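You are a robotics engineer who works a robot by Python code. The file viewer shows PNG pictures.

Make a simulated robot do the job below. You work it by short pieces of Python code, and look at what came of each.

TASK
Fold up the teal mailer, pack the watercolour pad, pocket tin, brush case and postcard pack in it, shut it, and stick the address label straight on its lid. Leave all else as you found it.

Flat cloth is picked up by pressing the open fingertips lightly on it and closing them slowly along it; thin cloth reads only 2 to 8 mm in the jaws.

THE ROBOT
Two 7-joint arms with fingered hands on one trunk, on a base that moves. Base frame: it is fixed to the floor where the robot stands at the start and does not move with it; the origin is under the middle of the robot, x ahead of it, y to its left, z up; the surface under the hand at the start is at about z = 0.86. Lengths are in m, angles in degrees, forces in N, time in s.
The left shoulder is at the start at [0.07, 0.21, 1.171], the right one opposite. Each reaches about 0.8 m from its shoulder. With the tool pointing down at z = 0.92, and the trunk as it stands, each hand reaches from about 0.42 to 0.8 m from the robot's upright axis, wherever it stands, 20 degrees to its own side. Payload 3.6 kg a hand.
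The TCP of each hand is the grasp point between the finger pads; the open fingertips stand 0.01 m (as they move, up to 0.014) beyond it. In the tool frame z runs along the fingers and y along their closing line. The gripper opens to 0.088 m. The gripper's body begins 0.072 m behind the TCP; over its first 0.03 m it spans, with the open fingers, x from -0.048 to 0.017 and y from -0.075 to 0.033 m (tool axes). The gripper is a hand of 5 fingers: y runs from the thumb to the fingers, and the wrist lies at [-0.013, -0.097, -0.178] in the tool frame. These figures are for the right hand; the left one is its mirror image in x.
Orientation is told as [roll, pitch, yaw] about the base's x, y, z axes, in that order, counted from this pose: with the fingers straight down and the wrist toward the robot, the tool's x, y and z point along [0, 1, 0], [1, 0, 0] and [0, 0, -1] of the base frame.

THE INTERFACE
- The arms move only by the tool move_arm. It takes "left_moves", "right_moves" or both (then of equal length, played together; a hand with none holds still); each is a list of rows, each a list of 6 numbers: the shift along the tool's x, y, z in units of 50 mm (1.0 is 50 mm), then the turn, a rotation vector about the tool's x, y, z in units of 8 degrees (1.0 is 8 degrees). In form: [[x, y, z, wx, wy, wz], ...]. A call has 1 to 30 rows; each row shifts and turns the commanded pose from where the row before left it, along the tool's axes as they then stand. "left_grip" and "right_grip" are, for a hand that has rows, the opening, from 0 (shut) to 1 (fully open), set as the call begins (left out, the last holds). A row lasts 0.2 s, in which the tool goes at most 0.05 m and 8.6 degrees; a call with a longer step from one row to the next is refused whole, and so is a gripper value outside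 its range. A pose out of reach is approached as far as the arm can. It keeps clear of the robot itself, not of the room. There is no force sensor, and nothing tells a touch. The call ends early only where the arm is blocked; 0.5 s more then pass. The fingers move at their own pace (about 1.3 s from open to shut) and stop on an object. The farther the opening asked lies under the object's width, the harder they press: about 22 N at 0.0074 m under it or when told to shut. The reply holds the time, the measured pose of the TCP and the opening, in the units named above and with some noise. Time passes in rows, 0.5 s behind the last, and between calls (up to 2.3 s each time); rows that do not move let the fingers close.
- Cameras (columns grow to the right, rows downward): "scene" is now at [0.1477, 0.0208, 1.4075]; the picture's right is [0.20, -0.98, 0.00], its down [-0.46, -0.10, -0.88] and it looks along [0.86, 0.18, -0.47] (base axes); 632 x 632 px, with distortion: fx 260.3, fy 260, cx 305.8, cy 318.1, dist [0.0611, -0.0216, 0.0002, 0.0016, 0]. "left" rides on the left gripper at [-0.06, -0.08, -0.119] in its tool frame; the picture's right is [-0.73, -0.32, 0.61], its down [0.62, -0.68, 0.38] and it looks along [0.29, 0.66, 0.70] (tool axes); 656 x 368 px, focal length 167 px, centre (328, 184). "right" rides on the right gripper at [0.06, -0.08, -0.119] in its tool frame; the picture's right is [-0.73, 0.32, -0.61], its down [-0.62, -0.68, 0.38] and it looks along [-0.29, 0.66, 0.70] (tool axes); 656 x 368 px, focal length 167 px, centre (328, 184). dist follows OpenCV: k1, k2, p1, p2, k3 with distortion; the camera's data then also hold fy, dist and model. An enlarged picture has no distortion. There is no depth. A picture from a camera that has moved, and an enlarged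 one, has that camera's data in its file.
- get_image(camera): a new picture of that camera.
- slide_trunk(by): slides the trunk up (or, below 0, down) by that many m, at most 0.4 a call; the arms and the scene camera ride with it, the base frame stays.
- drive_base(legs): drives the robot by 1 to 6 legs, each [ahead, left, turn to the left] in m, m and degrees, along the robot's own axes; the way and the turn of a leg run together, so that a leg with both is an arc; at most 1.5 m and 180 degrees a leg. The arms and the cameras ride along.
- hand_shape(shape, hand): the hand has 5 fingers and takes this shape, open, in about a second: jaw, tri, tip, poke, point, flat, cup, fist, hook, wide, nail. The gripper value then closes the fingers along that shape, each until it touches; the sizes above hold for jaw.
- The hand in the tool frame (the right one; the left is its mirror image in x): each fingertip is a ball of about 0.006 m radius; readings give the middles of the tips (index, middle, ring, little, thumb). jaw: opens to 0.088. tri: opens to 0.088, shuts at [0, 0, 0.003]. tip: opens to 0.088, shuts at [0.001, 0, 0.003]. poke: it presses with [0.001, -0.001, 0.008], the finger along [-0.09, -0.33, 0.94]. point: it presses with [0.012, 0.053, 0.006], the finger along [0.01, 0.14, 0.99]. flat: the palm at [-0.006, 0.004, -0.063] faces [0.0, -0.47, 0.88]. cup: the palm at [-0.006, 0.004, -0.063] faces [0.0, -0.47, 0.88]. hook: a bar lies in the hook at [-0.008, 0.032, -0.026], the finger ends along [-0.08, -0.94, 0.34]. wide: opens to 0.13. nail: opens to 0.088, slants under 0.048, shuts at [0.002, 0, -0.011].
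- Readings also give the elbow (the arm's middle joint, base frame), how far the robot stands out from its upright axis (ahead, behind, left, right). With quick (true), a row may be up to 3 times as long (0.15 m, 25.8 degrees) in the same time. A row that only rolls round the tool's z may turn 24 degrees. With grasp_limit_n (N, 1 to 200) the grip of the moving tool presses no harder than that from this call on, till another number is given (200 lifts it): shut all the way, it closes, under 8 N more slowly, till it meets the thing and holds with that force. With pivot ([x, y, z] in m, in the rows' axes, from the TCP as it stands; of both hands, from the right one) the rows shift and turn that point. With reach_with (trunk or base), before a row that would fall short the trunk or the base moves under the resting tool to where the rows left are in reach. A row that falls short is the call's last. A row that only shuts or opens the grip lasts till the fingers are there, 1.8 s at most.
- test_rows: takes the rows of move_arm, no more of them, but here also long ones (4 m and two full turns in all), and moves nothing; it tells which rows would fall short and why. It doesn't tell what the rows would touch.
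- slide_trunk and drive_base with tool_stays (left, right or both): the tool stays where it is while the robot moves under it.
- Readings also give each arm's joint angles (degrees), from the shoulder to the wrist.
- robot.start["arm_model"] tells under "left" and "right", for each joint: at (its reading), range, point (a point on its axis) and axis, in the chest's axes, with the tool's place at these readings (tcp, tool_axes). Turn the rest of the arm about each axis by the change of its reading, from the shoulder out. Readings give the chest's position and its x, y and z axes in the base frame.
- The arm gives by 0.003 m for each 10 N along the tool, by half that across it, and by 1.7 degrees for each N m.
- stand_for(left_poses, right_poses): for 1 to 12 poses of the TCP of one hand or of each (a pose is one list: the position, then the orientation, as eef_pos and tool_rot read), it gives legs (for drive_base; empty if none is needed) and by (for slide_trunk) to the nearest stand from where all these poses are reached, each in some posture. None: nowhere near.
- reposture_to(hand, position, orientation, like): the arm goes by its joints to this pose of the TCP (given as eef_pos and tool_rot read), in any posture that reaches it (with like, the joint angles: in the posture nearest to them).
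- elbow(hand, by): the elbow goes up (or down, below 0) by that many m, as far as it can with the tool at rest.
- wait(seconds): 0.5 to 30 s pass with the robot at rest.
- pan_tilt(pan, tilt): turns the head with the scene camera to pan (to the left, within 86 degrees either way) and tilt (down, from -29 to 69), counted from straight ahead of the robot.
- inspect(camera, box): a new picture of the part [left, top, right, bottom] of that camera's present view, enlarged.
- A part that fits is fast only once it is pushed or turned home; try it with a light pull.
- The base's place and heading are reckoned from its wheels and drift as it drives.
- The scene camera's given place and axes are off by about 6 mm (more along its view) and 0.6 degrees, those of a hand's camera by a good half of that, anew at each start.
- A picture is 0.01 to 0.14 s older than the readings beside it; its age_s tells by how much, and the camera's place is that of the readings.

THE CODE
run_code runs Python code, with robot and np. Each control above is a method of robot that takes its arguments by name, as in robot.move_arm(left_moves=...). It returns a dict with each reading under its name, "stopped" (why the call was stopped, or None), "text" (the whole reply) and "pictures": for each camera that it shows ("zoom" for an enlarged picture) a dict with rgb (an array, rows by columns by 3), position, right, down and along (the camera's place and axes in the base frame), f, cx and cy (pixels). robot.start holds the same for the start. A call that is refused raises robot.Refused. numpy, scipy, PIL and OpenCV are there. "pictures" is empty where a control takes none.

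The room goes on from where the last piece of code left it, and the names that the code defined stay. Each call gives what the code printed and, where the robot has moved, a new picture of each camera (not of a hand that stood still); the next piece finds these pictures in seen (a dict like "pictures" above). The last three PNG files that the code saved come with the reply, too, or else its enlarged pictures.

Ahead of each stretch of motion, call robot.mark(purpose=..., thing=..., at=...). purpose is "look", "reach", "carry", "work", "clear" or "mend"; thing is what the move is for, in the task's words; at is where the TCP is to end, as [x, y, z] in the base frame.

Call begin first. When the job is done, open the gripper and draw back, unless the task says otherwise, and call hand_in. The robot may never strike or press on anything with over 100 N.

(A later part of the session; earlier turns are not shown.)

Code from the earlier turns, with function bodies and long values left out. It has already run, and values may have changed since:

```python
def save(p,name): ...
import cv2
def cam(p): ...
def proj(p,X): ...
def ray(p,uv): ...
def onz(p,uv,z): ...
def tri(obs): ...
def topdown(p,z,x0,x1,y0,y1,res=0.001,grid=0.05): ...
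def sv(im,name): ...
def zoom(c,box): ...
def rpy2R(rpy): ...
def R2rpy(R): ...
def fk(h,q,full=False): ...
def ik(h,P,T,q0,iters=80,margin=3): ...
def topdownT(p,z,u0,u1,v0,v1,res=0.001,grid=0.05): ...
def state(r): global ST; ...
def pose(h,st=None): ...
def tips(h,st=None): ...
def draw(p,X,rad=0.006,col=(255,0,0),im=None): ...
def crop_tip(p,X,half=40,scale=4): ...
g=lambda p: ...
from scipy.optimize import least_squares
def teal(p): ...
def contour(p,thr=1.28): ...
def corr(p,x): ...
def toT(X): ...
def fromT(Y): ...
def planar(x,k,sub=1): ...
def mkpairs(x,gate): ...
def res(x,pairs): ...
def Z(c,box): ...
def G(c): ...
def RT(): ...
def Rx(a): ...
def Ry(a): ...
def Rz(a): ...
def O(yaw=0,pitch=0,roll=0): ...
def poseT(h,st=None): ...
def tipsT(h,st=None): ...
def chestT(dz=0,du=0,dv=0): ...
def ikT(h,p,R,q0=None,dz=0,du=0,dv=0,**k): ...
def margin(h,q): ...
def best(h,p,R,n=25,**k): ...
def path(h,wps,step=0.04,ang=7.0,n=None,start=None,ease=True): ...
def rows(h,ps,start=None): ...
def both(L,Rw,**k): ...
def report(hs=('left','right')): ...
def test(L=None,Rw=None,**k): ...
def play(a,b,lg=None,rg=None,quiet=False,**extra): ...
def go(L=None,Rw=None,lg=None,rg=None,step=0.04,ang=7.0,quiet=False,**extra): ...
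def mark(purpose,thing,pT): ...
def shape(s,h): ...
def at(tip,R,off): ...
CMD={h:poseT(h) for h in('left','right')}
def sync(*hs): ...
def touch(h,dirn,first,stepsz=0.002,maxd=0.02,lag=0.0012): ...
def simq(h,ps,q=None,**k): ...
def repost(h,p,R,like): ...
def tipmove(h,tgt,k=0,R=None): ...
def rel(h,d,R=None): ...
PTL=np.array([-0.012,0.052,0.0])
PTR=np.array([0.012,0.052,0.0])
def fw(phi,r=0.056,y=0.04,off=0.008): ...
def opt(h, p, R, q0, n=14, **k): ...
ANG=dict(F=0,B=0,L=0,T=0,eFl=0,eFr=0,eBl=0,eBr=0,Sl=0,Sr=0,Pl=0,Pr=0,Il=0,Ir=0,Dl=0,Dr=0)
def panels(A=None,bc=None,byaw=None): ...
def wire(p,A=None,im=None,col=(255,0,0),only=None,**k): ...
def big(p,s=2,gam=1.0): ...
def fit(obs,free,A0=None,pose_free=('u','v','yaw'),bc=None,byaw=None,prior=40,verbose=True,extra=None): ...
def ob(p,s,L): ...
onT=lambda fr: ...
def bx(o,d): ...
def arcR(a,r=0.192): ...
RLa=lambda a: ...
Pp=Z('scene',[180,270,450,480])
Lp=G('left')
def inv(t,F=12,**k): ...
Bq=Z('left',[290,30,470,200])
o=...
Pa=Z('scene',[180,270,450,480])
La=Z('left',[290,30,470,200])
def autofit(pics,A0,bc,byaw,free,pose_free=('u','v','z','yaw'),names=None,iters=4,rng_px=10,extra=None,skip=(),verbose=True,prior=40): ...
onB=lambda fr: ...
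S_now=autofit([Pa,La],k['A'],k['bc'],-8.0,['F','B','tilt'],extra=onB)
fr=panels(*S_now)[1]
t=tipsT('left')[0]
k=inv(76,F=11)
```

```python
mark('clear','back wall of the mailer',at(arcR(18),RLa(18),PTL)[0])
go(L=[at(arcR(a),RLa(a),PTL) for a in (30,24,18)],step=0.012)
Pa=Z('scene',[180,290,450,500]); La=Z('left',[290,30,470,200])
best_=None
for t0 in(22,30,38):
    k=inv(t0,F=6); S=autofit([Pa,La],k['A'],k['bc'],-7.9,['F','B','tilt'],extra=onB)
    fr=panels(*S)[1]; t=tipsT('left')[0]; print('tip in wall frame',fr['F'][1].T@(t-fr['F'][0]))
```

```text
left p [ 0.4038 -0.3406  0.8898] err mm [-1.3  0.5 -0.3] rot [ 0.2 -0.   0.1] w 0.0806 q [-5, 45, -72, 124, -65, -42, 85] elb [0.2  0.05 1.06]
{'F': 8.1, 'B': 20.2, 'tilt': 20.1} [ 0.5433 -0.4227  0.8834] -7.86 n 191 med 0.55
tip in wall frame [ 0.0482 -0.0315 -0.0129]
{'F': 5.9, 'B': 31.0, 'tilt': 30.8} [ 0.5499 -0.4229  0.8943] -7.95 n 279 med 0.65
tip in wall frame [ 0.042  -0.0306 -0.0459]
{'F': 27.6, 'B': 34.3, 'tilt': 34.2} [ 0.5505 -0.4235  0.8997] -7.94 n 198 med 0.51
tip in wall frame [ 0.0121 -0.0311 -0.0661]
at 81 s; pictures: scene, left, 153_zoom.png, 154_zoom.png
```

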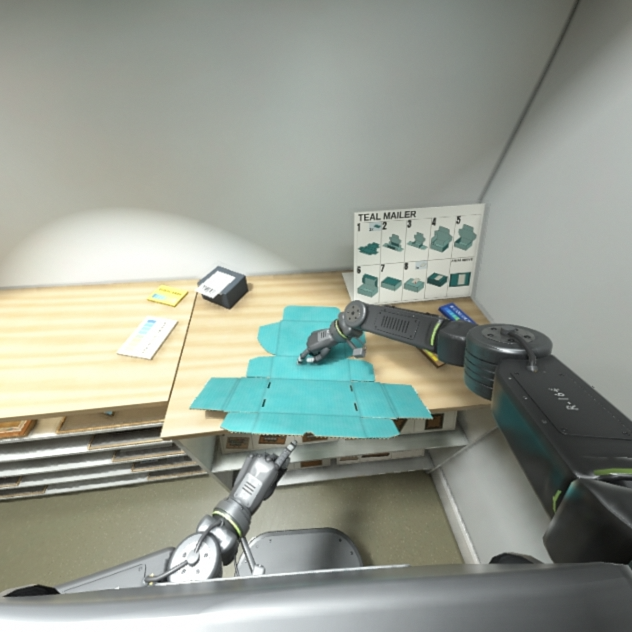

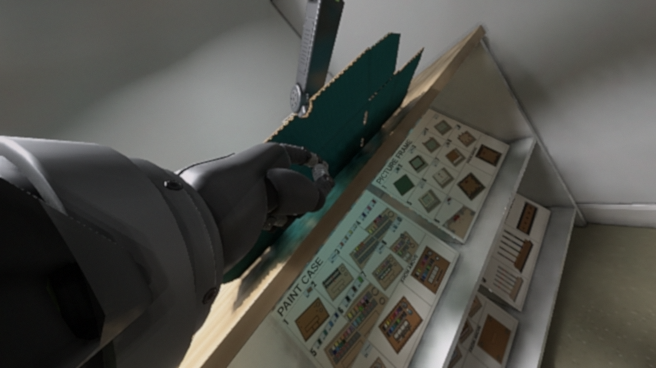

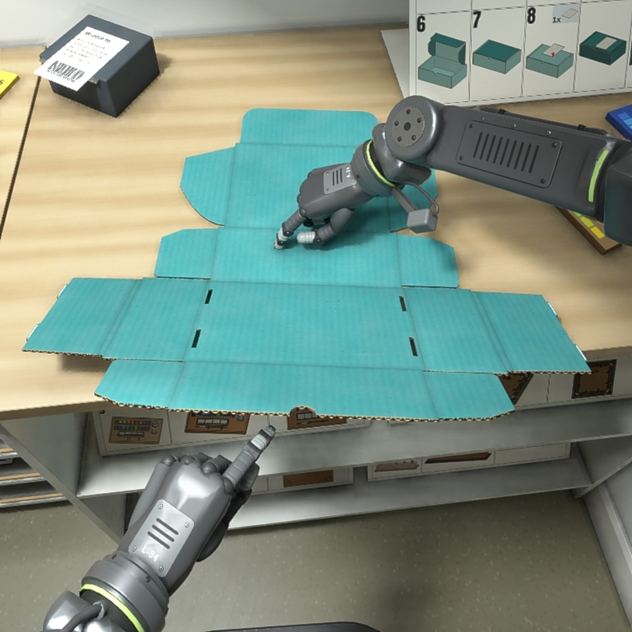

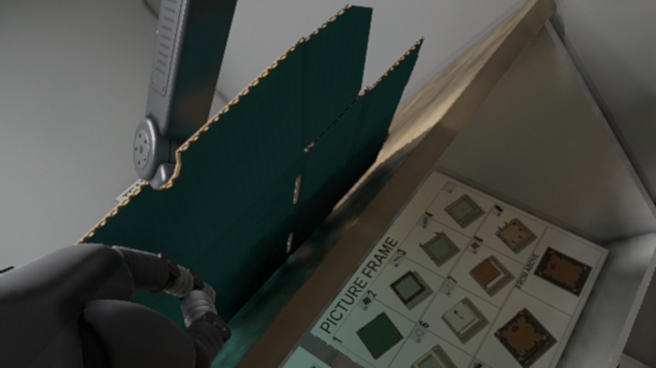

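```python
BYAW=-7.9; CR=np.array([0.6110,-0.4314,0.860]); ANG['F']=6
MIDR=np.array([-0.009,0.050,0.003]); MIDL=np.array([0.009,0.050,0.003])
def RA(thh,tw=0):
    a=np.radians(thh); er=np.array([np.cos(a),0,np.sin(a)]); n=np.array([-np.sin(a),0,np.cos(a)])
    return Rz(BYAW)@np.c_[er,-n,[0,1,0]]@Rx(tw)
def lidp(t,r=0.15,y=-0.125,off=0.009):
    a=np.radians(t); return bx(CR,[r*np.cos(a)+off*np.sin(a),y,r*np.sin(a)-off*np.cos(a)])
hth=lambda t:50+(t-30)*0.6
wr=[rel('right',[0,0,0.035]),at(lidp(45,y=-0.215,off=0.0),RA(55),PTR)]
wr2=[at(lidp(28,y=-0.20,off=0.03),RA(hth(28)),MIDR),at(lidp(28,off=0.03),RA(hth(28)),MIDR)]+[at(lidp(t),RA(hth(t)),MIDR) for t in range(30,121,15)]
test(Rw=wr+wr2); simq('right',path('right',wr+wr2))
def basep(t,r=0.066,y=-0.02,off=0.009):
    a=np.radians(t); return bx(CR,[-r*np.cos(a)+off*np.sin(a),y,r*np.sin(a)+off*np.cos(a)])
wl=[at((0.385,-0.385,0.935),O(-35,-25),PTL),at((0.40,-0.40,1.005),O(-35,-5),PTL),at((0.48,-0.42,1.0),O(-35,10),PTL),at(basep(31,off=0.035),O(-35,15),PTL)]
wl2=[at(basep(t),O(-35,15*t/31),PTL) for t in(31,20,10,0)]
test(L=wl+wl2); simq('left',path('left',wl+wl2));
```

```text
TEST 35 rows: every row is in reach
right fingertips at the last pose, as now bent (base frame): [[0.705, -0.28, 1.013], [0.669, -0.34, 0.981], [0.671, -0.345, 0.968], [0.675, -0.347, 0.958], [0.685, -0.31, 1.011]]
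0 [ 68  26 -99  62 119 -44 -70] 0.0 [ 0.44 -0.69  1.19]
3 [ 67  31 -94  61 128 -49 -64] 0.0 [ 0.43 -0.71  1.19]
6 [ 64  35 -90  57 138 -53 -57] 0.0 [ 0.42 -0.73  1.18]
9 [ 61  39 -87  56 147 -55 -48] 0.0 [ 0.4  -0.75  1.18]
12 [ 57  44 -85  57 155 -55 -37] 0.0 [ 0.38 -0.77  1.17]
15 [ 50  50 -77  62 158 -52 -23] 0.0 [ 0.34 -0.8   1.17]
18 [ 41  56 -67  69 158 -46  -6] 0.0 [ 0.31 -0.82  1.16]
21 [ 31  61 -57  77 158 -38  12] 0.0 [ 0.27 -0.83  1.16]
24 [ 42  45 -65  57 152 -42  21] 0.0 [ 0.34 -0.78  1.14]
27 [ 34  55 -59  84 152 -25  16] 0.0 [ 0.29 -0.81  1.14]
30 [  1  56 -29 103 160 -21 -16] 0.0 [ 0.2  -0.82  1.12]
33 [-23  41  -9 106 157 -37 -45] 0.0 [ 0.11 -0.76  1.07]
34 [-25  38  -8 104 157 -41 -50] 0.0 [ 0.1  -0.75  1.07]
TEST 14 rows: left hand would fall short: row 4, 5, 7, 8, 9, 10 (row 4: joint 4 at its end (1 is at the shoulder); short by 0.021 m and 4.0 degrees; another posture of the arm reaches the last pose; with reach_with the robot looks for a place from which the rows are in reach)
left fingertips at the last pose, as now bent (base frame): [[0.679, -0.175, 0.868], [0.625, -0.145, 0.916], [0.625, -0.132, 0.921], [0.627, -0.122, 0.925], [0.652, -0.173, 0.89]]
0 [ -5  45 -73 128 -60 -45  78] 0.0 [0.2  0.05 1.07]
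2 [  25   38 -107  135  -44  -77   80] 0.032 [0.31 0.01 1.06]
3 [  3  29 -81 135 -37 -77  53] 0.06 [ 0.23 -0.03  1.02]
4 [-33 -15 -47 135 -39 -78 -10] 0.072 [ 0.05 -0.24  1.05]
5 [-29 -15 -42 135 -31 -78 -12] 0.058 [ 0.07 -0.24  1.03]
6 [-25 -15 -37 135 -25 -78 -14] 0.061 [ 0.09 -0.24  1.03]
7 [-23 -15 -33 134 -19 -78 -16] 0.063 [ 0.11 -0.24  1.02]
8 [-15 -15 -29 125 -16 -78 -14] 0.061 [ 0.15 -0.24  1.01]
9 [ -7 -15 -27 115 -12 -78 -12] 0.057 [ 0.19 -0.24  1.01]
10 [ -4 -15 -26 109 -11 -78 -12] 0.046 [ 0.2  -0.24  1.01]
11 [ -6 -15 -25 110 -10 -78 -13] 0.02 [ 0.19 -0.24  1.01]
12 [ -8 -13 -25 110  -8 -74 -14] 0.0 [ 0.18 -0.23  1.  ]
13 [-11 -11 -25 110  -7 -68 -14] 0.0 [ 0.17 -0.22  1.  ]
at 81 s; pictures: scene
```

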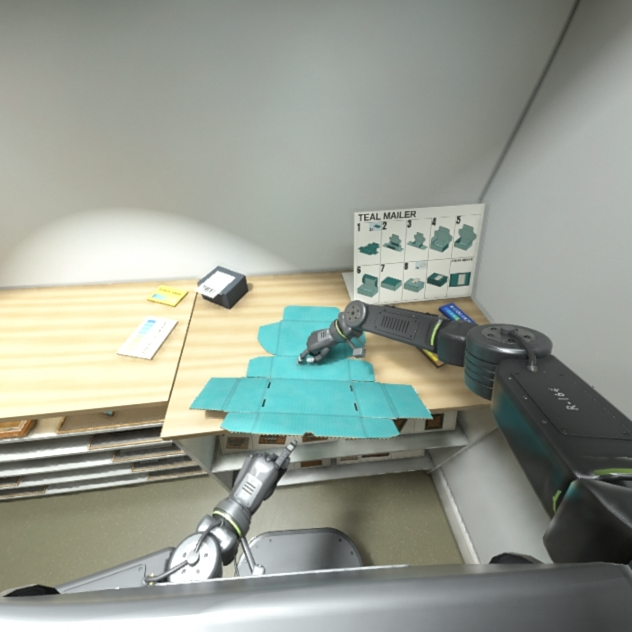

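```python
def tq(L=None,Rw=None,**k):
    a,b=both(L,Rw,**k); kw={}
    for nm,ps in(('left',a),('right',b)):
        if ps:
            if len(ps)>30: ps=[ps[int(round(i))] for i in np.linspace(0,len(ps)-1,30)]
            kw[nm+'_moves']=rows(nm,ps)
    r=robot.test_rows(**kw); s=r['text'].split('\n'); s=[x for x in s if 'fingertips' not in x]
    print('  T',len(a or b),' | '.join(s)[:330]); return 'every row' in r['text']
for yaw,v,p1,p2 in((-35,-0.44,-25,5),(-45,-0.46,-25,5),(-55,-0.47,-20,5),(-45,-0.46,-30,0)):
    wl=[at((0.385,-0.40,0.935),O(-35,-30),PTL),at((0.395,v,1.01),O(yaw,p1),PTL),at((0.49,v,1.01),O(yaw,(p1+p2)/2),PTL),at(basep(31,off=0.035),O(yaw,p2),PTL)]
    wl2=[at(basep(t),O(yaw,p2*t/31),PTL) for t in(31,20,10,0)]
    print(yaw,v,p1,p2); tq(L=wl+wl2)
```

```text
-35 -0.44 -25 5
  T 12 left hand would fall short: row 5, 6, 7 (row 5: the arm would meet the robot's body; short by 0.02 m and 3.0 degrees; another posture of the arm reaches the last pose; with reach_with the robot looks for a place from which the rows are in reach)
-45 -0.46 -25 5
  T 12 every row is in reach
-55 -0.47 -20 5
  T 13 every row is in reach
-45 -0.46 -30 0
  T 12 every row is in reach
at 81 s; pictures: scene
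```

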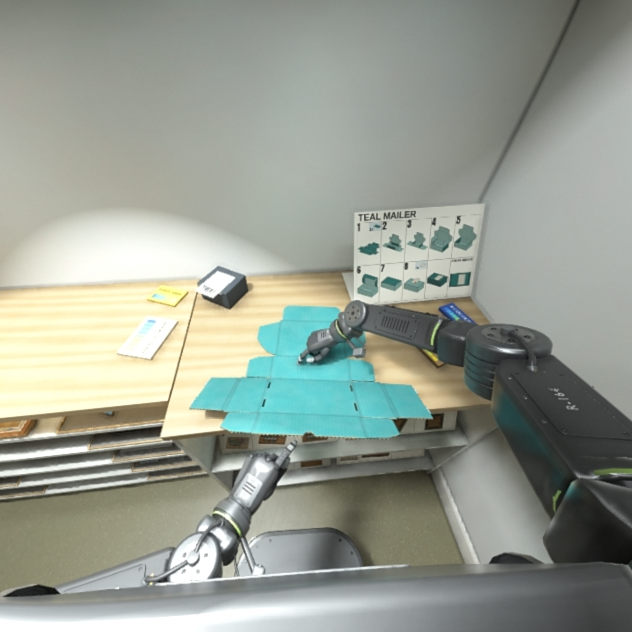

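```python
wl=[at((0.385,-0.40,0.935),O(-35,-30),PTL),at((0.392,-0.46,1.015),O(-45,-25),PTL),at((0.49,-0.46,1.015),O(-45,-9),PTL),at(basep(31,off=0.04),O(-45,7),PTL)]
wl2=[at(basep(t),O(-45,7*t/31),PTL) for t in(31,20,10,0)]
p,R=CMD['right']
wr=[rel('right',[0,0,0.035]),(p+[0.01,-0.08,0.07],R),at(lidp(45,y=-0.225,off=0.0),RA(55),PTR)]
if tq(L=wl+wl2) and tq(Rw=wr):
    mark('reach','base and lid of the mailer',wl[-1][0])
    go(L=wl,Rw=wr,step=0.035); shape('jaw','right')
    Pa=Z('scene',[180,290,450,500]); k=inv(31,F=6); S=autofit([Pa],k['A'],k['bc'],-7.9,['F','B','tilt'],extra=onB); sv(wire(Pa,S[0],bc=S[1],byaw=S[2]),'a.png')
```

```text
T 12 left hand would fall short: row 5, 6, 7 (row 5: the arm would meet the robot's body; short by 0.022 m and 3.0 degrees; another posture of the arm reaches the last pose; with reach_with the robot looks for a place from which the rows are in reach)
at 81 s; pictures: scene
```

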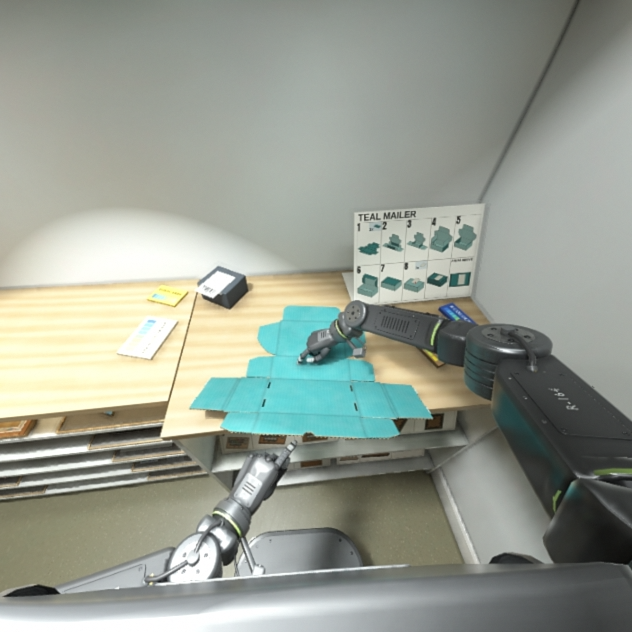

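```python
wl=[at((0.388,-0.40,0.935),O(-40,-30),PTL),at((0.398,-0.47,1.01),O(-55,-22),PTL),at((0.49,-0.47,1.012),O(-53,-8),PTL),at(basep(31,off=0.04),O(-48,7),PTL)]
wl2=[at(basep(t),O(-45,7*t/31),PTL) for t in(31,20,10,0)]
if tq(L=wl+wl2) and tq(L=wl,Rw=wr,step=0.035):
    mark('reach','base and lid of the mailer',wl[-1][0])
    go(L=wl,Rw=wr,step=0.035); shape('jaw','right')
    Pa=Z('scene',[180,290,450,500]); k=inv(31,F=6); S=autofit([Pa],k['A'],k['bc'],-7.9,['F','B','tilt'],extra=onB); sv(wire(Pa,S[0],bc=S[1],byaw=S[2]),'a.png')
```

```text
T 12 every row is in reach
  T 25 every row is in reach
left p [ 0.5469 -0.4002  0.9342] err mm [-0.1 -0.3 -0.4] rot [ 0.1 -0.2  0.1] w 0.0806 q [46, 25, -74, 109, 35, -72, 32] elb [ 0.42 -0.06  1.1 ]
right p [ 0.6345 -0.6618  0.9856] err mm [-1.6  0.3 -0.5] rot [0.5 0.3 0.1] w 0.0002 q [19, 58, -37, 78, 143, -42, 23] elb [ 0.25 -0.83  1.14]
right jaw [[0.0048, 0.0492, 0.002], [-0.0086, 0.042, 0.0041], [-0.0238, 0.042, 0.0023], [-0.0369, 0.0364, -0.0106], [0.0026, -0.0449, 0.0026]] 0.0801
{'F': 6.7, 'B': 31.0, 'tilt': 31.0} [ 0.5479 -0.4235  0.8972] -7.89 n 179 med 0.35
at 88 s; pictures: scene, right, left, a.png
```

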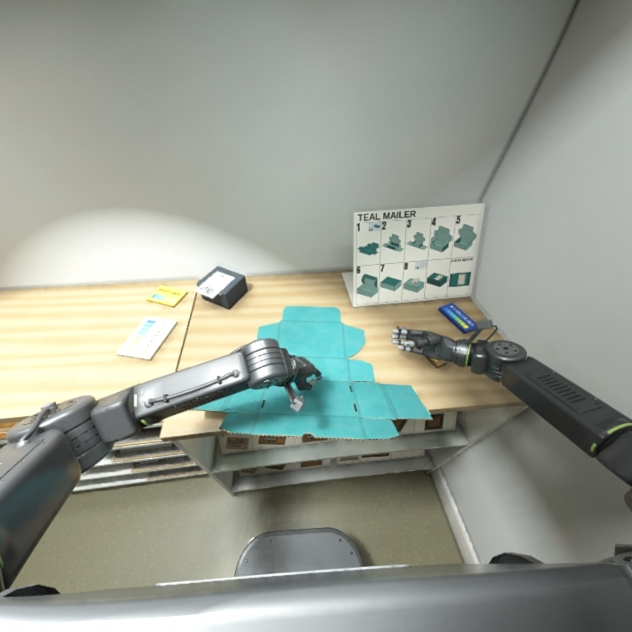

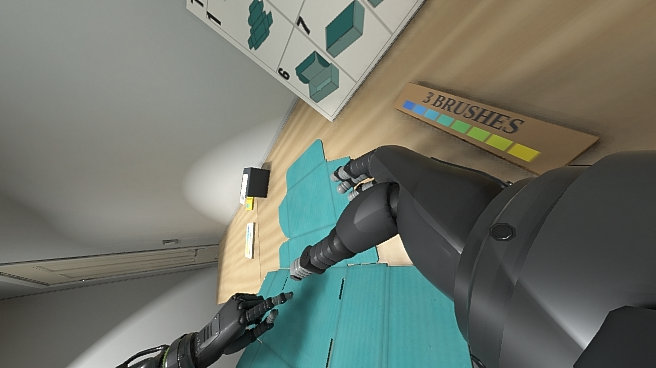

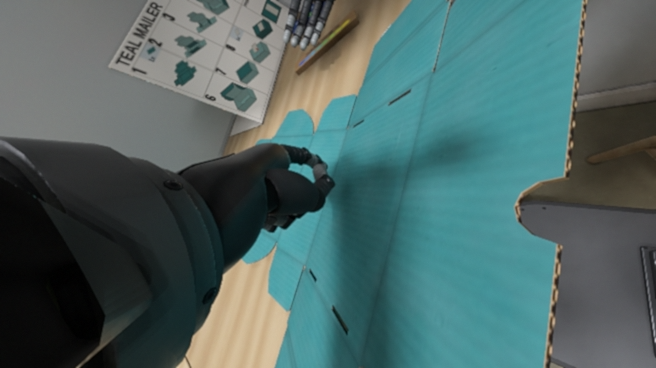

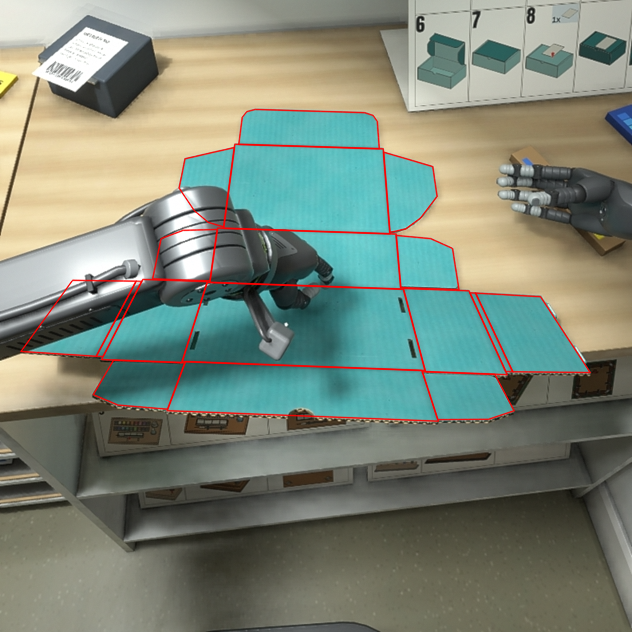

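```python
wl2=[at(basep(t),O(-45,7*t/31),PTL) for t in(31,20,10,0)]+[at(basep(0,off=0.002),O(-45,0),PTL)+(0.004,)]
mark('work','base of the mailer',wl2[-1][0])
go(L=wl2,step=0.01); print(tipsT('left')[0])
Pa=Z('scene',[180,270,450,500]); Ra=G('right')
BC=bx(CR,[-0.072,0,0]); flat=lambda fr:[(fr['base'][0][2]-0.860)*1e3]
for b0 in(15,25,35): S=autofit([Pa,Ra],dict(B=b0,L=-5),BC,BYAW,['F','B','L'],('u','v','yaw'))
sv(wire(Pa,S[0],bc=S[1],byaw=S[2]),'a.png')
```

```text
left p [ 0.5134 -0.397   0.8648] err mm [-1.2 -0.2  2.8] rot [-0.8 -0.5 -0. ] w 0.0 q [33, 29, -77, 109, 16, -58, 39] elb [ 0.37 -0.04  1.07]
[ 0.5433 -0.4441  0.8667]
{'F': 7.9, 'B': 26.1, 'L': 2.3} [ 0.5365 -0.4214  0.86  ] -8.01 n 323 med 0.55
{'F': 7.9, 'B': 26.1, 'L': 2.3} [ 0.5365 -0.4214  0.86  ] -8.01 n 323 med 0.55
{'F': 7.9, 'B': 26.1, 'L': 2.3} [ 0.5365 -0.4214  0.86  ] -8.01 n 323 med 0.55
at 91 s; pictures: scene, right, left, a.png
```

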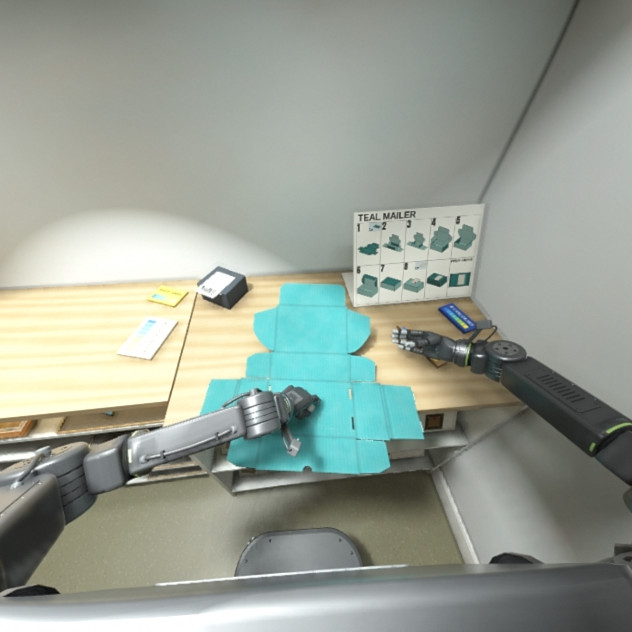

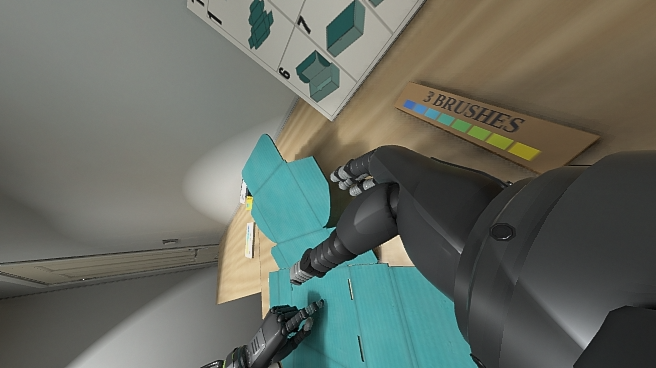

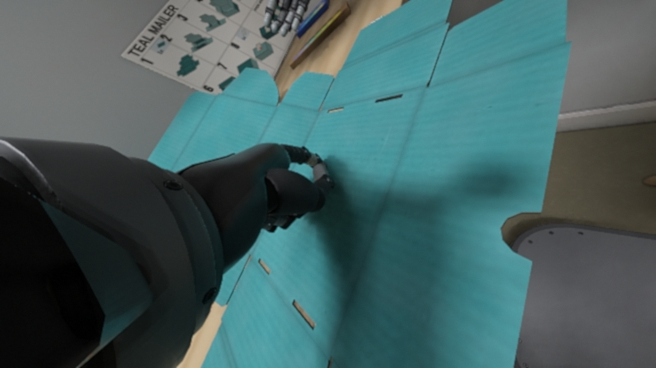

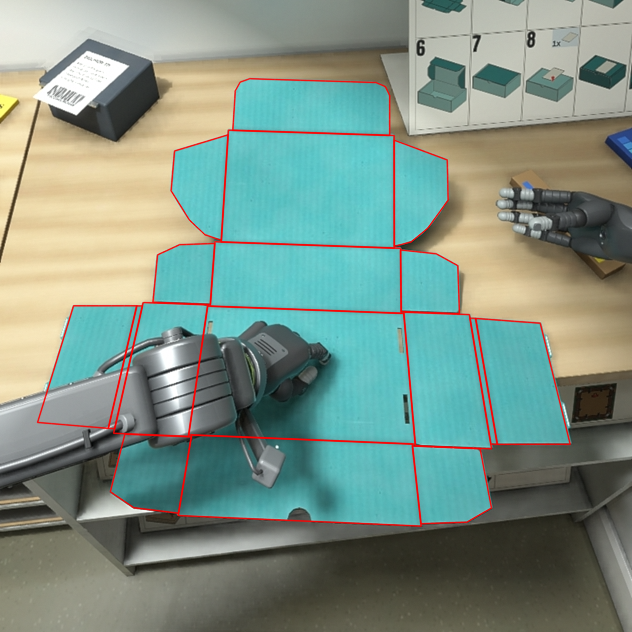

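```python
BC=S[1].copy(); BYAW=-8.0; CR=bx(BC,[0.072,0,0]); ANG.update(F=7,B=26,L=2)
hth=lambda t:42+(t-27)*0.72
sync('right')
wr=[at(lidp(27,y=-0.20,off=0.028),RA(hth(27)),MIDR),at(lidp(27,off=0.024),RA(hth(27)),MIDR)+(0.02,)]
sw=[at(lidp(t),RA(hth(t)),MIDR) for t in (27,40,55,70,85,100,110,120)]
tipL=CMD['left'][0]+CMD['left'][1]@PTL
wl=[at(tipL,O(y,p),PTL) for y,p in((-38,-4),(-30,-8))]
if tq(L=wl) and tq(Rw=wr+sw):
    mark('reach','lid of the mailer',wr[-1][0])
    go(L=wl,Rw=wr,rg=1.0,step=0.03); print(tipsT('left')[0]); print(tipsT('right'))
    Pa=Z('scene',[180,270,450,500]); sv(wire(Pa),'a.png')
```

```text
T 3 every row is in reach
  T 17 every row is in reach
left p [ 0.5034 -0.4069  0.8586] err mm [-0.9 -0.9  3.8] rot [-0.3 -0.7 -0.1] w 0.0 q [22, 25, -74, 110, -9, -62, 56] elb [ 0.33 -0.05  1.03]
right p [ 0.7069 -0.5777  0.9492] err mm [ 0.2 -3.1 -0.7] rot [-0.1 -0.1 -0.3] w 0.0878 q [36, 42, -52, 64, 127, -41, 44] elb [ 0.33 -0.77  1.12]
[ 0.5432 -0.4426  0.8665]
[[ 0.7433 -0.5811  0.9159]
 [ 0.734  -0.5787  0.9059]
 [ 0.7225 -0.5798  0.8965]
 [ 0.7091 -0.594   0.8895]
 [ 0.6744 -0.5717  0.9863]]
at 94 s; pictures: scene, right, left, a.png
```

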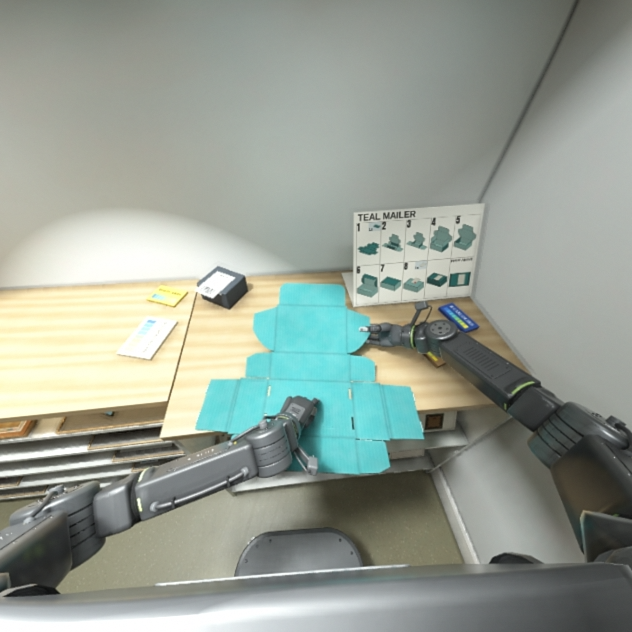

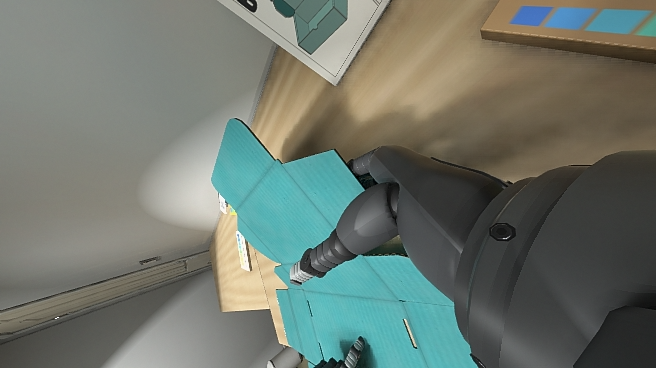

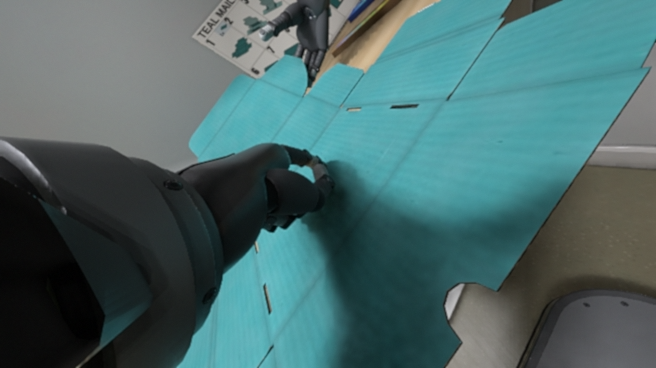

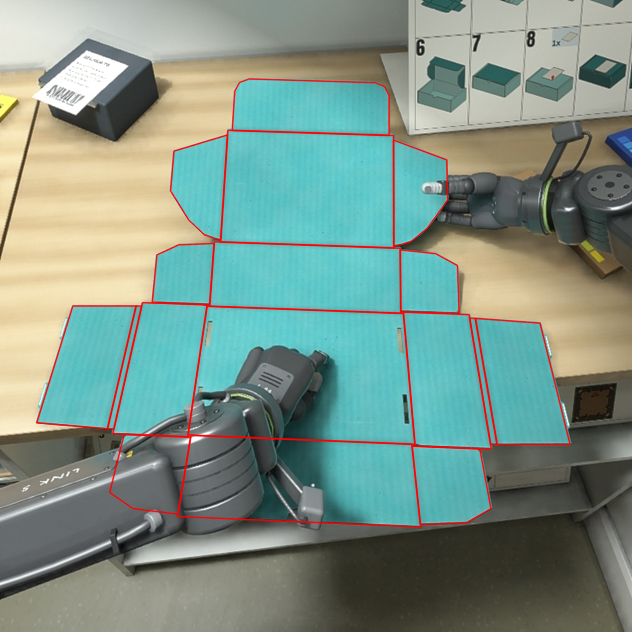

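```python
sync('right')
mark('work','back wall of the mailer',sw[-1][0])
go(Rw=[at(lidp(t,y=-0.122),RA(hth(t)),MIDR) for t in (27,38,49,60,70)],step=0.018); report(['left'])
Pa=Z('scene',[180,230,450,500]); La=G('left')
S=autofit([Pa,La],dict(B=66,L=4,Dr=12),BC,BYAW,['B','L','Dr','Dl','T'],('u','v','yaw'),rng_px=14)
sv(wire(Pa,S[0],bc=S[1],byaw=S[2]),'a.png')
```

```text
right p [ 0.6056 -0.557   1.0215] err mm [0.7 0.3 0.4] rot [ 0.1 -0.1  0.2] w 0.0847 q [4, 52, -26, 101, 134, -24, 14] elb [ 0.21 -0.81  1.11]
left p [ 0.504  -0.4069  0.8589] err mm [-0.3 -0.9  4.1] rot [-0.4 -0.7 -0.2] w 0.0 q [22, 25, -74, 110, -8, -62, 56] elb [ 0.33 -0.05  1.04]
{'B': 69.0, 'L': 3.2, 'Dr': 11.2, 'Dl': 0.9, 'T': -0.1} [ 0.5366 -0.4221  0.86  ] -7.9 n 272 med 0.6
at 96 s; pictures: scene, right, a.png
```

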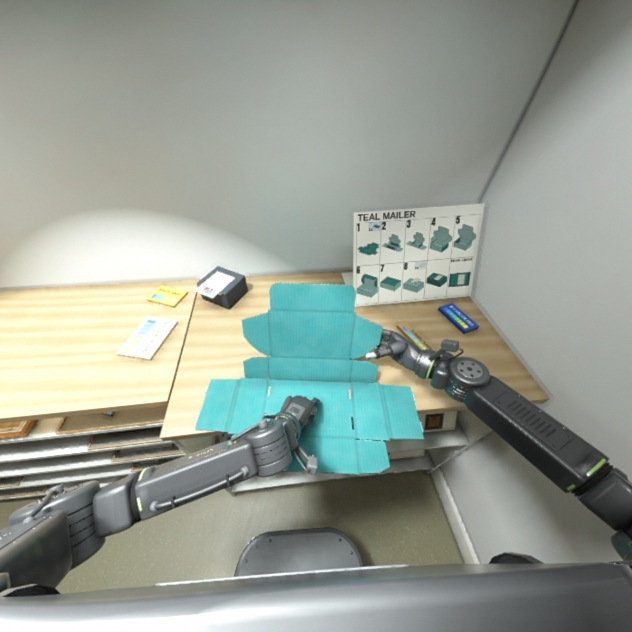

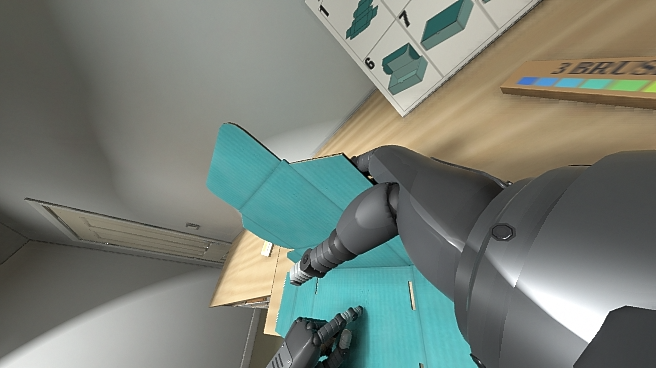

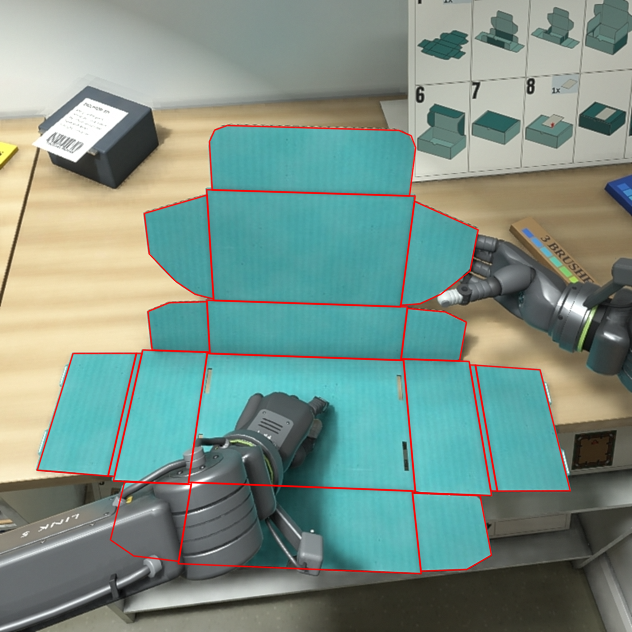

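```python
hth2=lambda t:hth(70)+(t-70)*0.58
fwd=[at(lidp(t,y=-0.122),RA(hth2(t)),MIDR) for t in (80,90,100,110,117,123)]
bk=[at(lidp(t,y=-0.122),RA(hth2(t)),MIDR) for t in (110,100,90,80,72)]
if tq(Rw=fwd+bk):
    go(Rw=fwd,step=0.018); report(['left'])
    Pp=Z('scene',[180,230,450,500]); S1_=autofit([Pp],dict(B=120,L=4,Dr=10),BC,BYAW,['B','L','Dr'],('u','v','yaw'),rng_px=14)
    go(Rw=bk,step=0.022)
    Pa=Z('scene',[180,230,450,500]); La=G('left')
    for b0 in(75,85,95): S=autofit([Pa,La],dict(B=b0,L=2,Dr=4),BC,BYAW,['B','L','Dr','Dl','T'],('u','v','yaw'),rng_px=14)
    sv(np.hstack([wire(Pp,S1_[0],bc=S1_[1],byaw=S1_[2]),wire(Pa,S[0],bc=S[1],byaw=S[2])]),'a.png')
```

```text
T 10 every row is in reach
right p [ 0.4653 -0.5379  0.9894] err mm [-1.5 -0.1  1.8] rot [ 0.1 -0.3  0. ] w 0.0858 q [-28, 25, 2, 106, 138, -48, -37] elb [ 0.07 -0.7   1.05]
left p [ 0.5036 -0.4067  0.8591] err mm [-0.6 -0.7  4.3] rot [-0.5 -0.6 -0.2] w 0.0808 q [22, 25, -74, 110, -8, -62, 56] elb [ 0.33 -0.05  1.04]
{'B': 118.4, 'L': 0.1, 'Dr': 24.5} [ 0.5355 -0.4199  0.86  ] -8.64 n 326 med 0.39
right p [ 0.5981 -0.5561  1.0215] err mm [-1.4  0.4 -0.7] rot [ 0.1 -0.2 -0. ] w 0.086 q [2, 51, -24, 102, 134, -24, 12] elb [ 0.21 -0.8   1.1 ]
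{'B': 74.7, 'L': 1.4, 'Dr': 4.9, 'Dl': 0.6, 'T': -0.1} [ 0.5357 -0.421   0.86  ] -8.56 n 263 med 0.66
{'B': 74.7, 'L': 1.4, 'Dr': 4.8, 'Dl': 0.5, 'T': -0.3} [ 0.5357 -0.421   0.86  ] -8.56 n 262 med 0.67
{'B': 90.5, 'L': 11.3, 'Dr': 0.4, 'Dl': -7.4, 'T': -22.3} [ 0.5356 -0.4221  0.86  ] -8.62 n 182 med 0.72
at 102 s; pictures: scene, right, a.png
```

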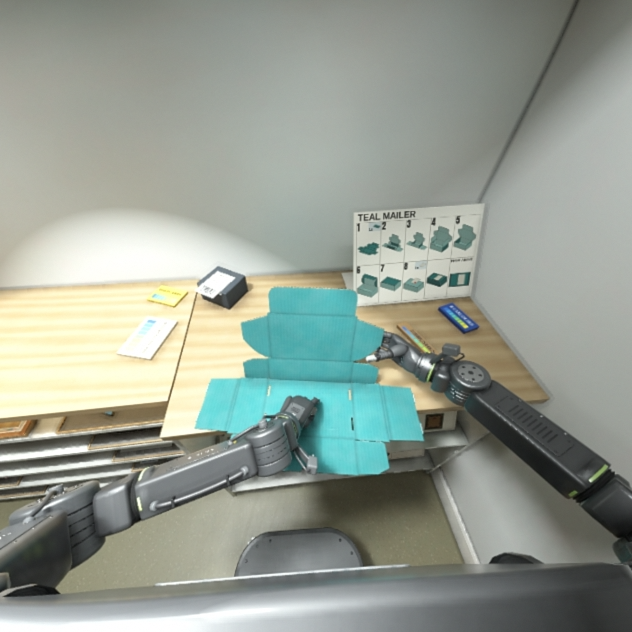

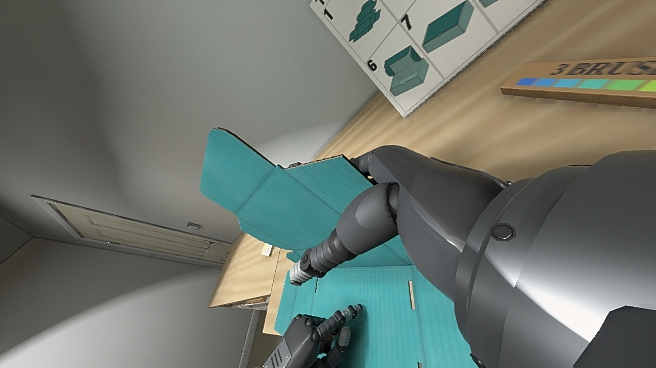

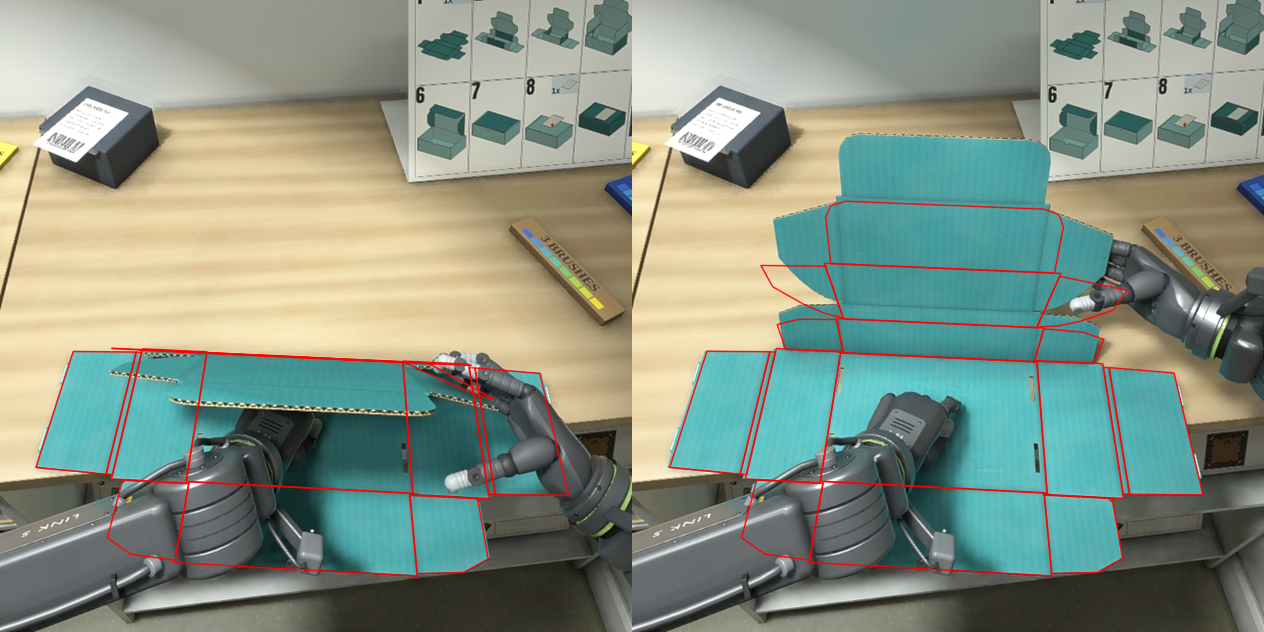

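```python
S=autofit([Pa,La],dict(B=75,L=2,Dr=4),BC,BYAW,['B','L','Dr','Dl','T'],('u','v','yaw'),rng_px=10)
fr=panels(*S)[1]
for t in tipsT('right')[:3]: print(fr['Dr'][1].T@(t-fr['Dr'][0]))
S1_=autofit([Pp],dict(B=123,L=2,Dr=10),BC,-8.6,['B','L','Dr'],('u','v','yaw'),rng_px=8)
sv(big(Z('right',[320,135,400,200]),1,0.7),'a.png'); sv(big(Z('scene',[360,310,420,370]),1,0.7),'b.png'); sv(wire(Pp,S1_[0],bc=S1_[1],byaw=S1_[2]),'c.png')
```

```text
{'B': 74.7, 'L': 1.4, 'Dr': 4.9, 'Dl': 0.6, 'T': -0.1} [ 0.5357 -0.421   0.86  ] -8.56 n 263 med 0.67
[ 0.0169  0.0878 -0.02  ]
[ 0.0161  0.0736 -0.0204]
[ 0.0189  0.059  -0.0197]
{'B': 118.6, 'L': 9.2, 'Dr': 14.2} [ 0.5355 -0.4199  0.86  ] -8.63 n 256 med 0.37
at 102 s; pictures: a.png, b.png, c.png
```

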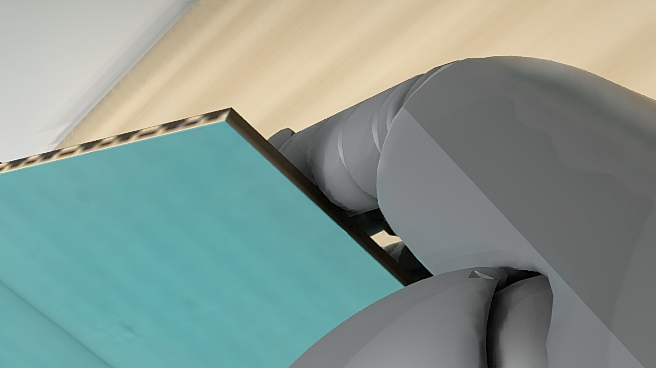

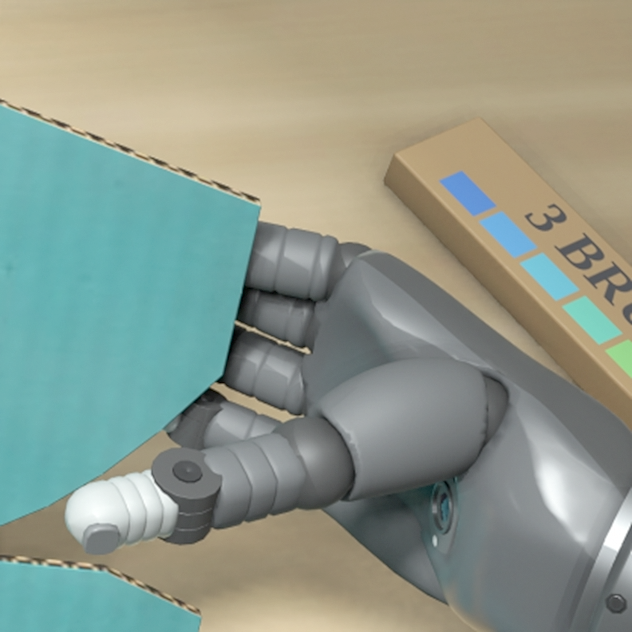

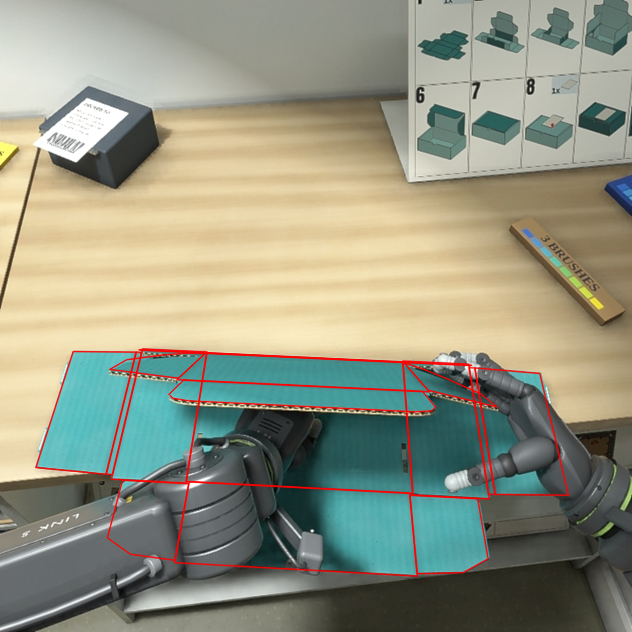

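```python
BC=S[1].copy(); BYAW=-8.6; CR=bx(BC,[0.072,0,0]); ANG.update(B=75,L=1,Dr=4)
t0=tipsT('left')[0]; hp=bx(BC,[-0.014,-0.018,0]); Rn=O(-24,-11)
wl=[at([t0[0],t0[1],0.873],CMD['left'][1],PTL),at(hp+[0,0,0.014],Rn,PTL),at(hp+[0,0,0.001],Rn,PTL)+(0.006,)]
hth2=lambda t:hth(70)+(t-70)*0.55
fwd=[at(lidp(t,y=-0.124,r=0.145),RA(hth2(t)),MIDR) for t in (80,92,104,116,126,134,140)]
bk=[at(lidp(t,y=-0.124,r=0.145),RA(hth2(t)),MIDR) for t in (128,115,100,88,76)]
ok=tq(L=wl) and tq(Rw=fwd+bk)
p,R=fwd[-1]; print('thumb',p+R@[0,-0.05,0],'wrist',p+R@[-0.013,-0.097,-0.178],'little',p+R@[-0.036,0.048,-0.016],'cam',p+R@[0.06,-0.08,-0.119])
p,R=wl[-1][:2]; print('L wrist',p+R@[0.013,-0.097,-0.178],'cam',p+R@[-0.06,-0.08,-0.119]); print(panels(dict(B=135,L=10))[0]['T'])
```

```text
T 5 every row is in reach
  T 12 every row is in reach
thumb [ 0.3885 -0.5272  0.9319] wrist [ 0.3233 -0.6974  0.9026] little [ 0.4893 -0.5586  0.9342] cam [ 0.3214 -0.6374  0.9768]
L wrist [ 0.3647 -0.3406  1.0073] cam [ 0.3605 -0.4186  0.9526]
[[ 0.4273 -0.5032  0.9928]
 [ 0.3851 -0.4969  1.0226]
 [ 0.3762 -0.49    1.0295]
 [ 0.374  -0.4775  1.0323]
 [ 0.3979 -0.3193  1.0323]
 [ 0.4038 -0.308   1.0295]
 [ 0.4143 -0.3041  1.0226]
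 [ 0.4564 -0.3104  0.9928]]
at 102 s; pictures: scene
```

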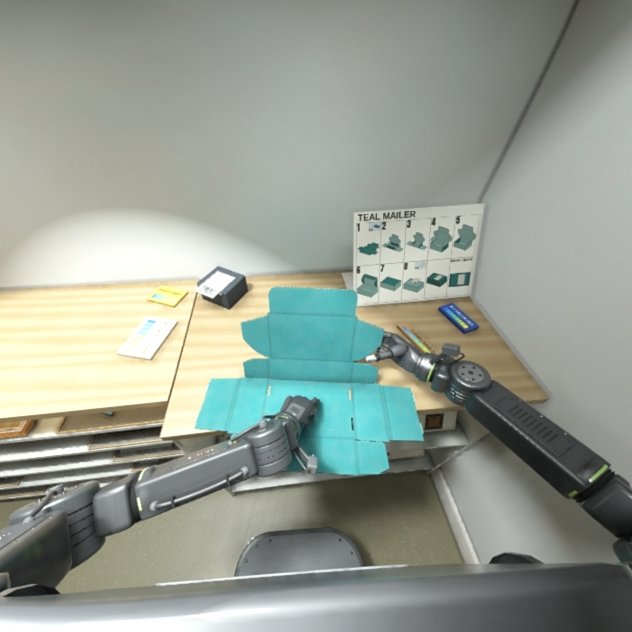

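```python
hp=bx(BC,[0.005,0.176,0]); Rn=O(-88,0)
wl=[at([t0[0],t0[1],0.885],CMD['left'][1],PTL),at(hp+[0,-0.02,0.03],Rn,PTL),at(hp+[0,0,0.014],Rn,PTL),at(hp+[0,0,-0.001],Rn,PTL)+(0.006,)]
if tq(L=wl):
    mark('reach','side panel of the mailer',wl[-1][0])
    go(L=wl,step=0.035); print(tipsT('left')[0])
    Pa=Z('scene',[160,230,450,500]); S=autofit([Pa,G('left')],dict(B=75,L=2,Dr=4),BC,BYAW,['B','L','Dr'],('u','v','yaw'),rng_px=10); sv(wire(Pa,S[0],bc=S[1],byaw=S[2]),'a.png')
```

```text
T 14 every row is in reach
left p [ 0.5772 -0.1925  0.8649] err mm [0.1 2.9 5.9] rot [-1.3  0.1  0.4] w 0.0806 q [57, 53, -92, 89, 110, -40, -70] elb [0.39 0.07 1.19]
[ 0.5683 -0.2461  0.867 ]
{'B': 67.6, 'L': 1.2, 'Dr': 4.9} [ 0.5241 -0.4162  0.86  ] -13.4 n 343 med 0.92
at 106 s; pictures: scene, left, a.png
```

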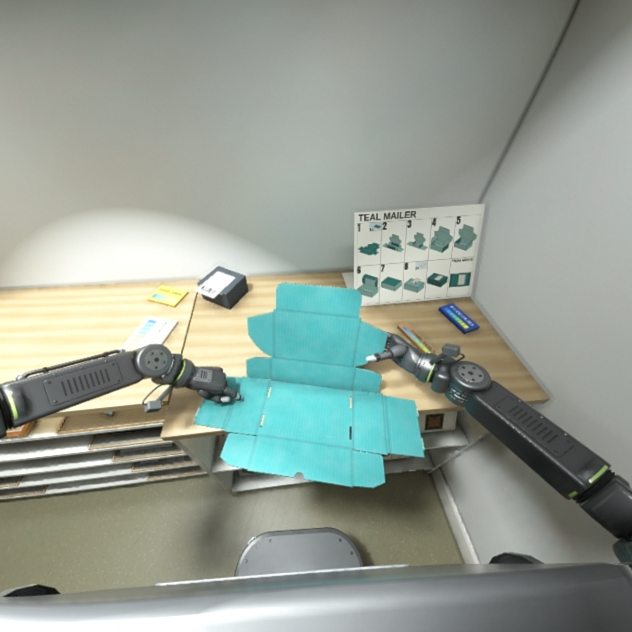

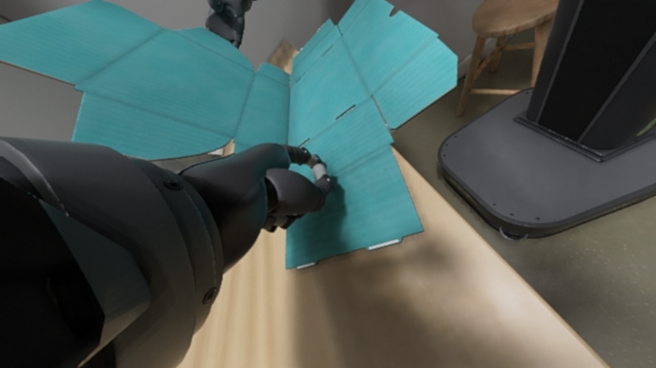

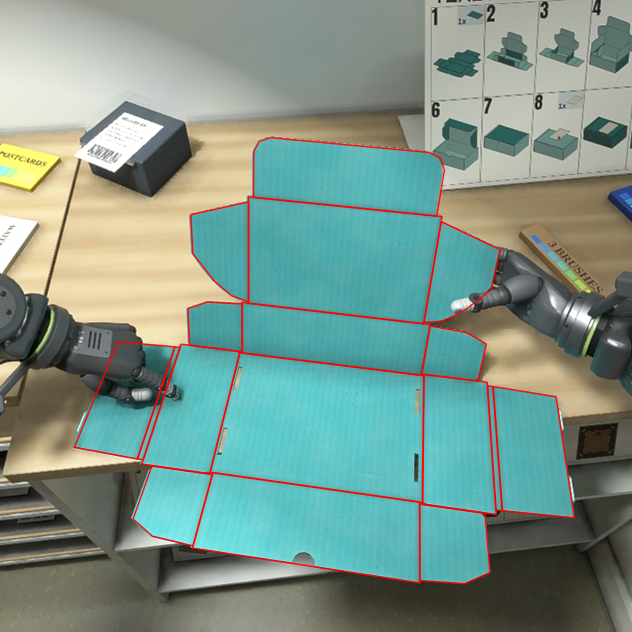

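```python
BC=S[1].copy(); BYAW=S[2]; CR=bx(BC,[0.072,0,0]); ANG.update(B=67.6)
t=Rz(-BYAW)@(tipsT('right')[1]-CR); print(t,np.degrees(np.arctan2(t[2],t[0])),np.hypot(t[0],t[2]))
bk=[at(lidp(t,y=-0.124),RA(hth(t)),MIDR) for t in (58,50)]
mark('clear','lid of the mailer',bk[-1][0])
go(Rw=bk,step=0.012)
Pa=Z('scene',[160,230,450,500]); La=G('left')
for b0 in(53,60,67): S=autofit([Pa,La],dict(B=b0,L=1,Dr=4),BC,BYAW,['B','L','Dr'],('u','v','yaw'),rng_px=10)
```

```text
[ 0.077  -0.1099  0.1385] 60.91614087661198 0.15843372124392677
right p [ 0.6276 -0.5708  1.0039] err mm [-0.6  0.8  1. ] rot [0.1 0.  0.2] w 0.0857 q [15, 58, -41, 98, 132, -17, 34] elb [ 0.24 -0.83  1.14]
{'B': 54.8, 'L': 0.7, 'Dr': 2.2} [ 0.524  -0.4158  0.86  ] -13.42 n 348 med 0.64
{'B': 54.8, 'L': 0.7, 'Dr': 2.2} [ 0.524  -0.4158  0.86  ] -13.42 n 348 med 0.64
{'B': 54.7, 'L': 26.7, 'Dr': -13.9} [ 0.5239 -0.4163  0.86  ] -13.45 n 275 med 0.74
at 108 s; pictures: scene, right, left, 203_zoom.png
```

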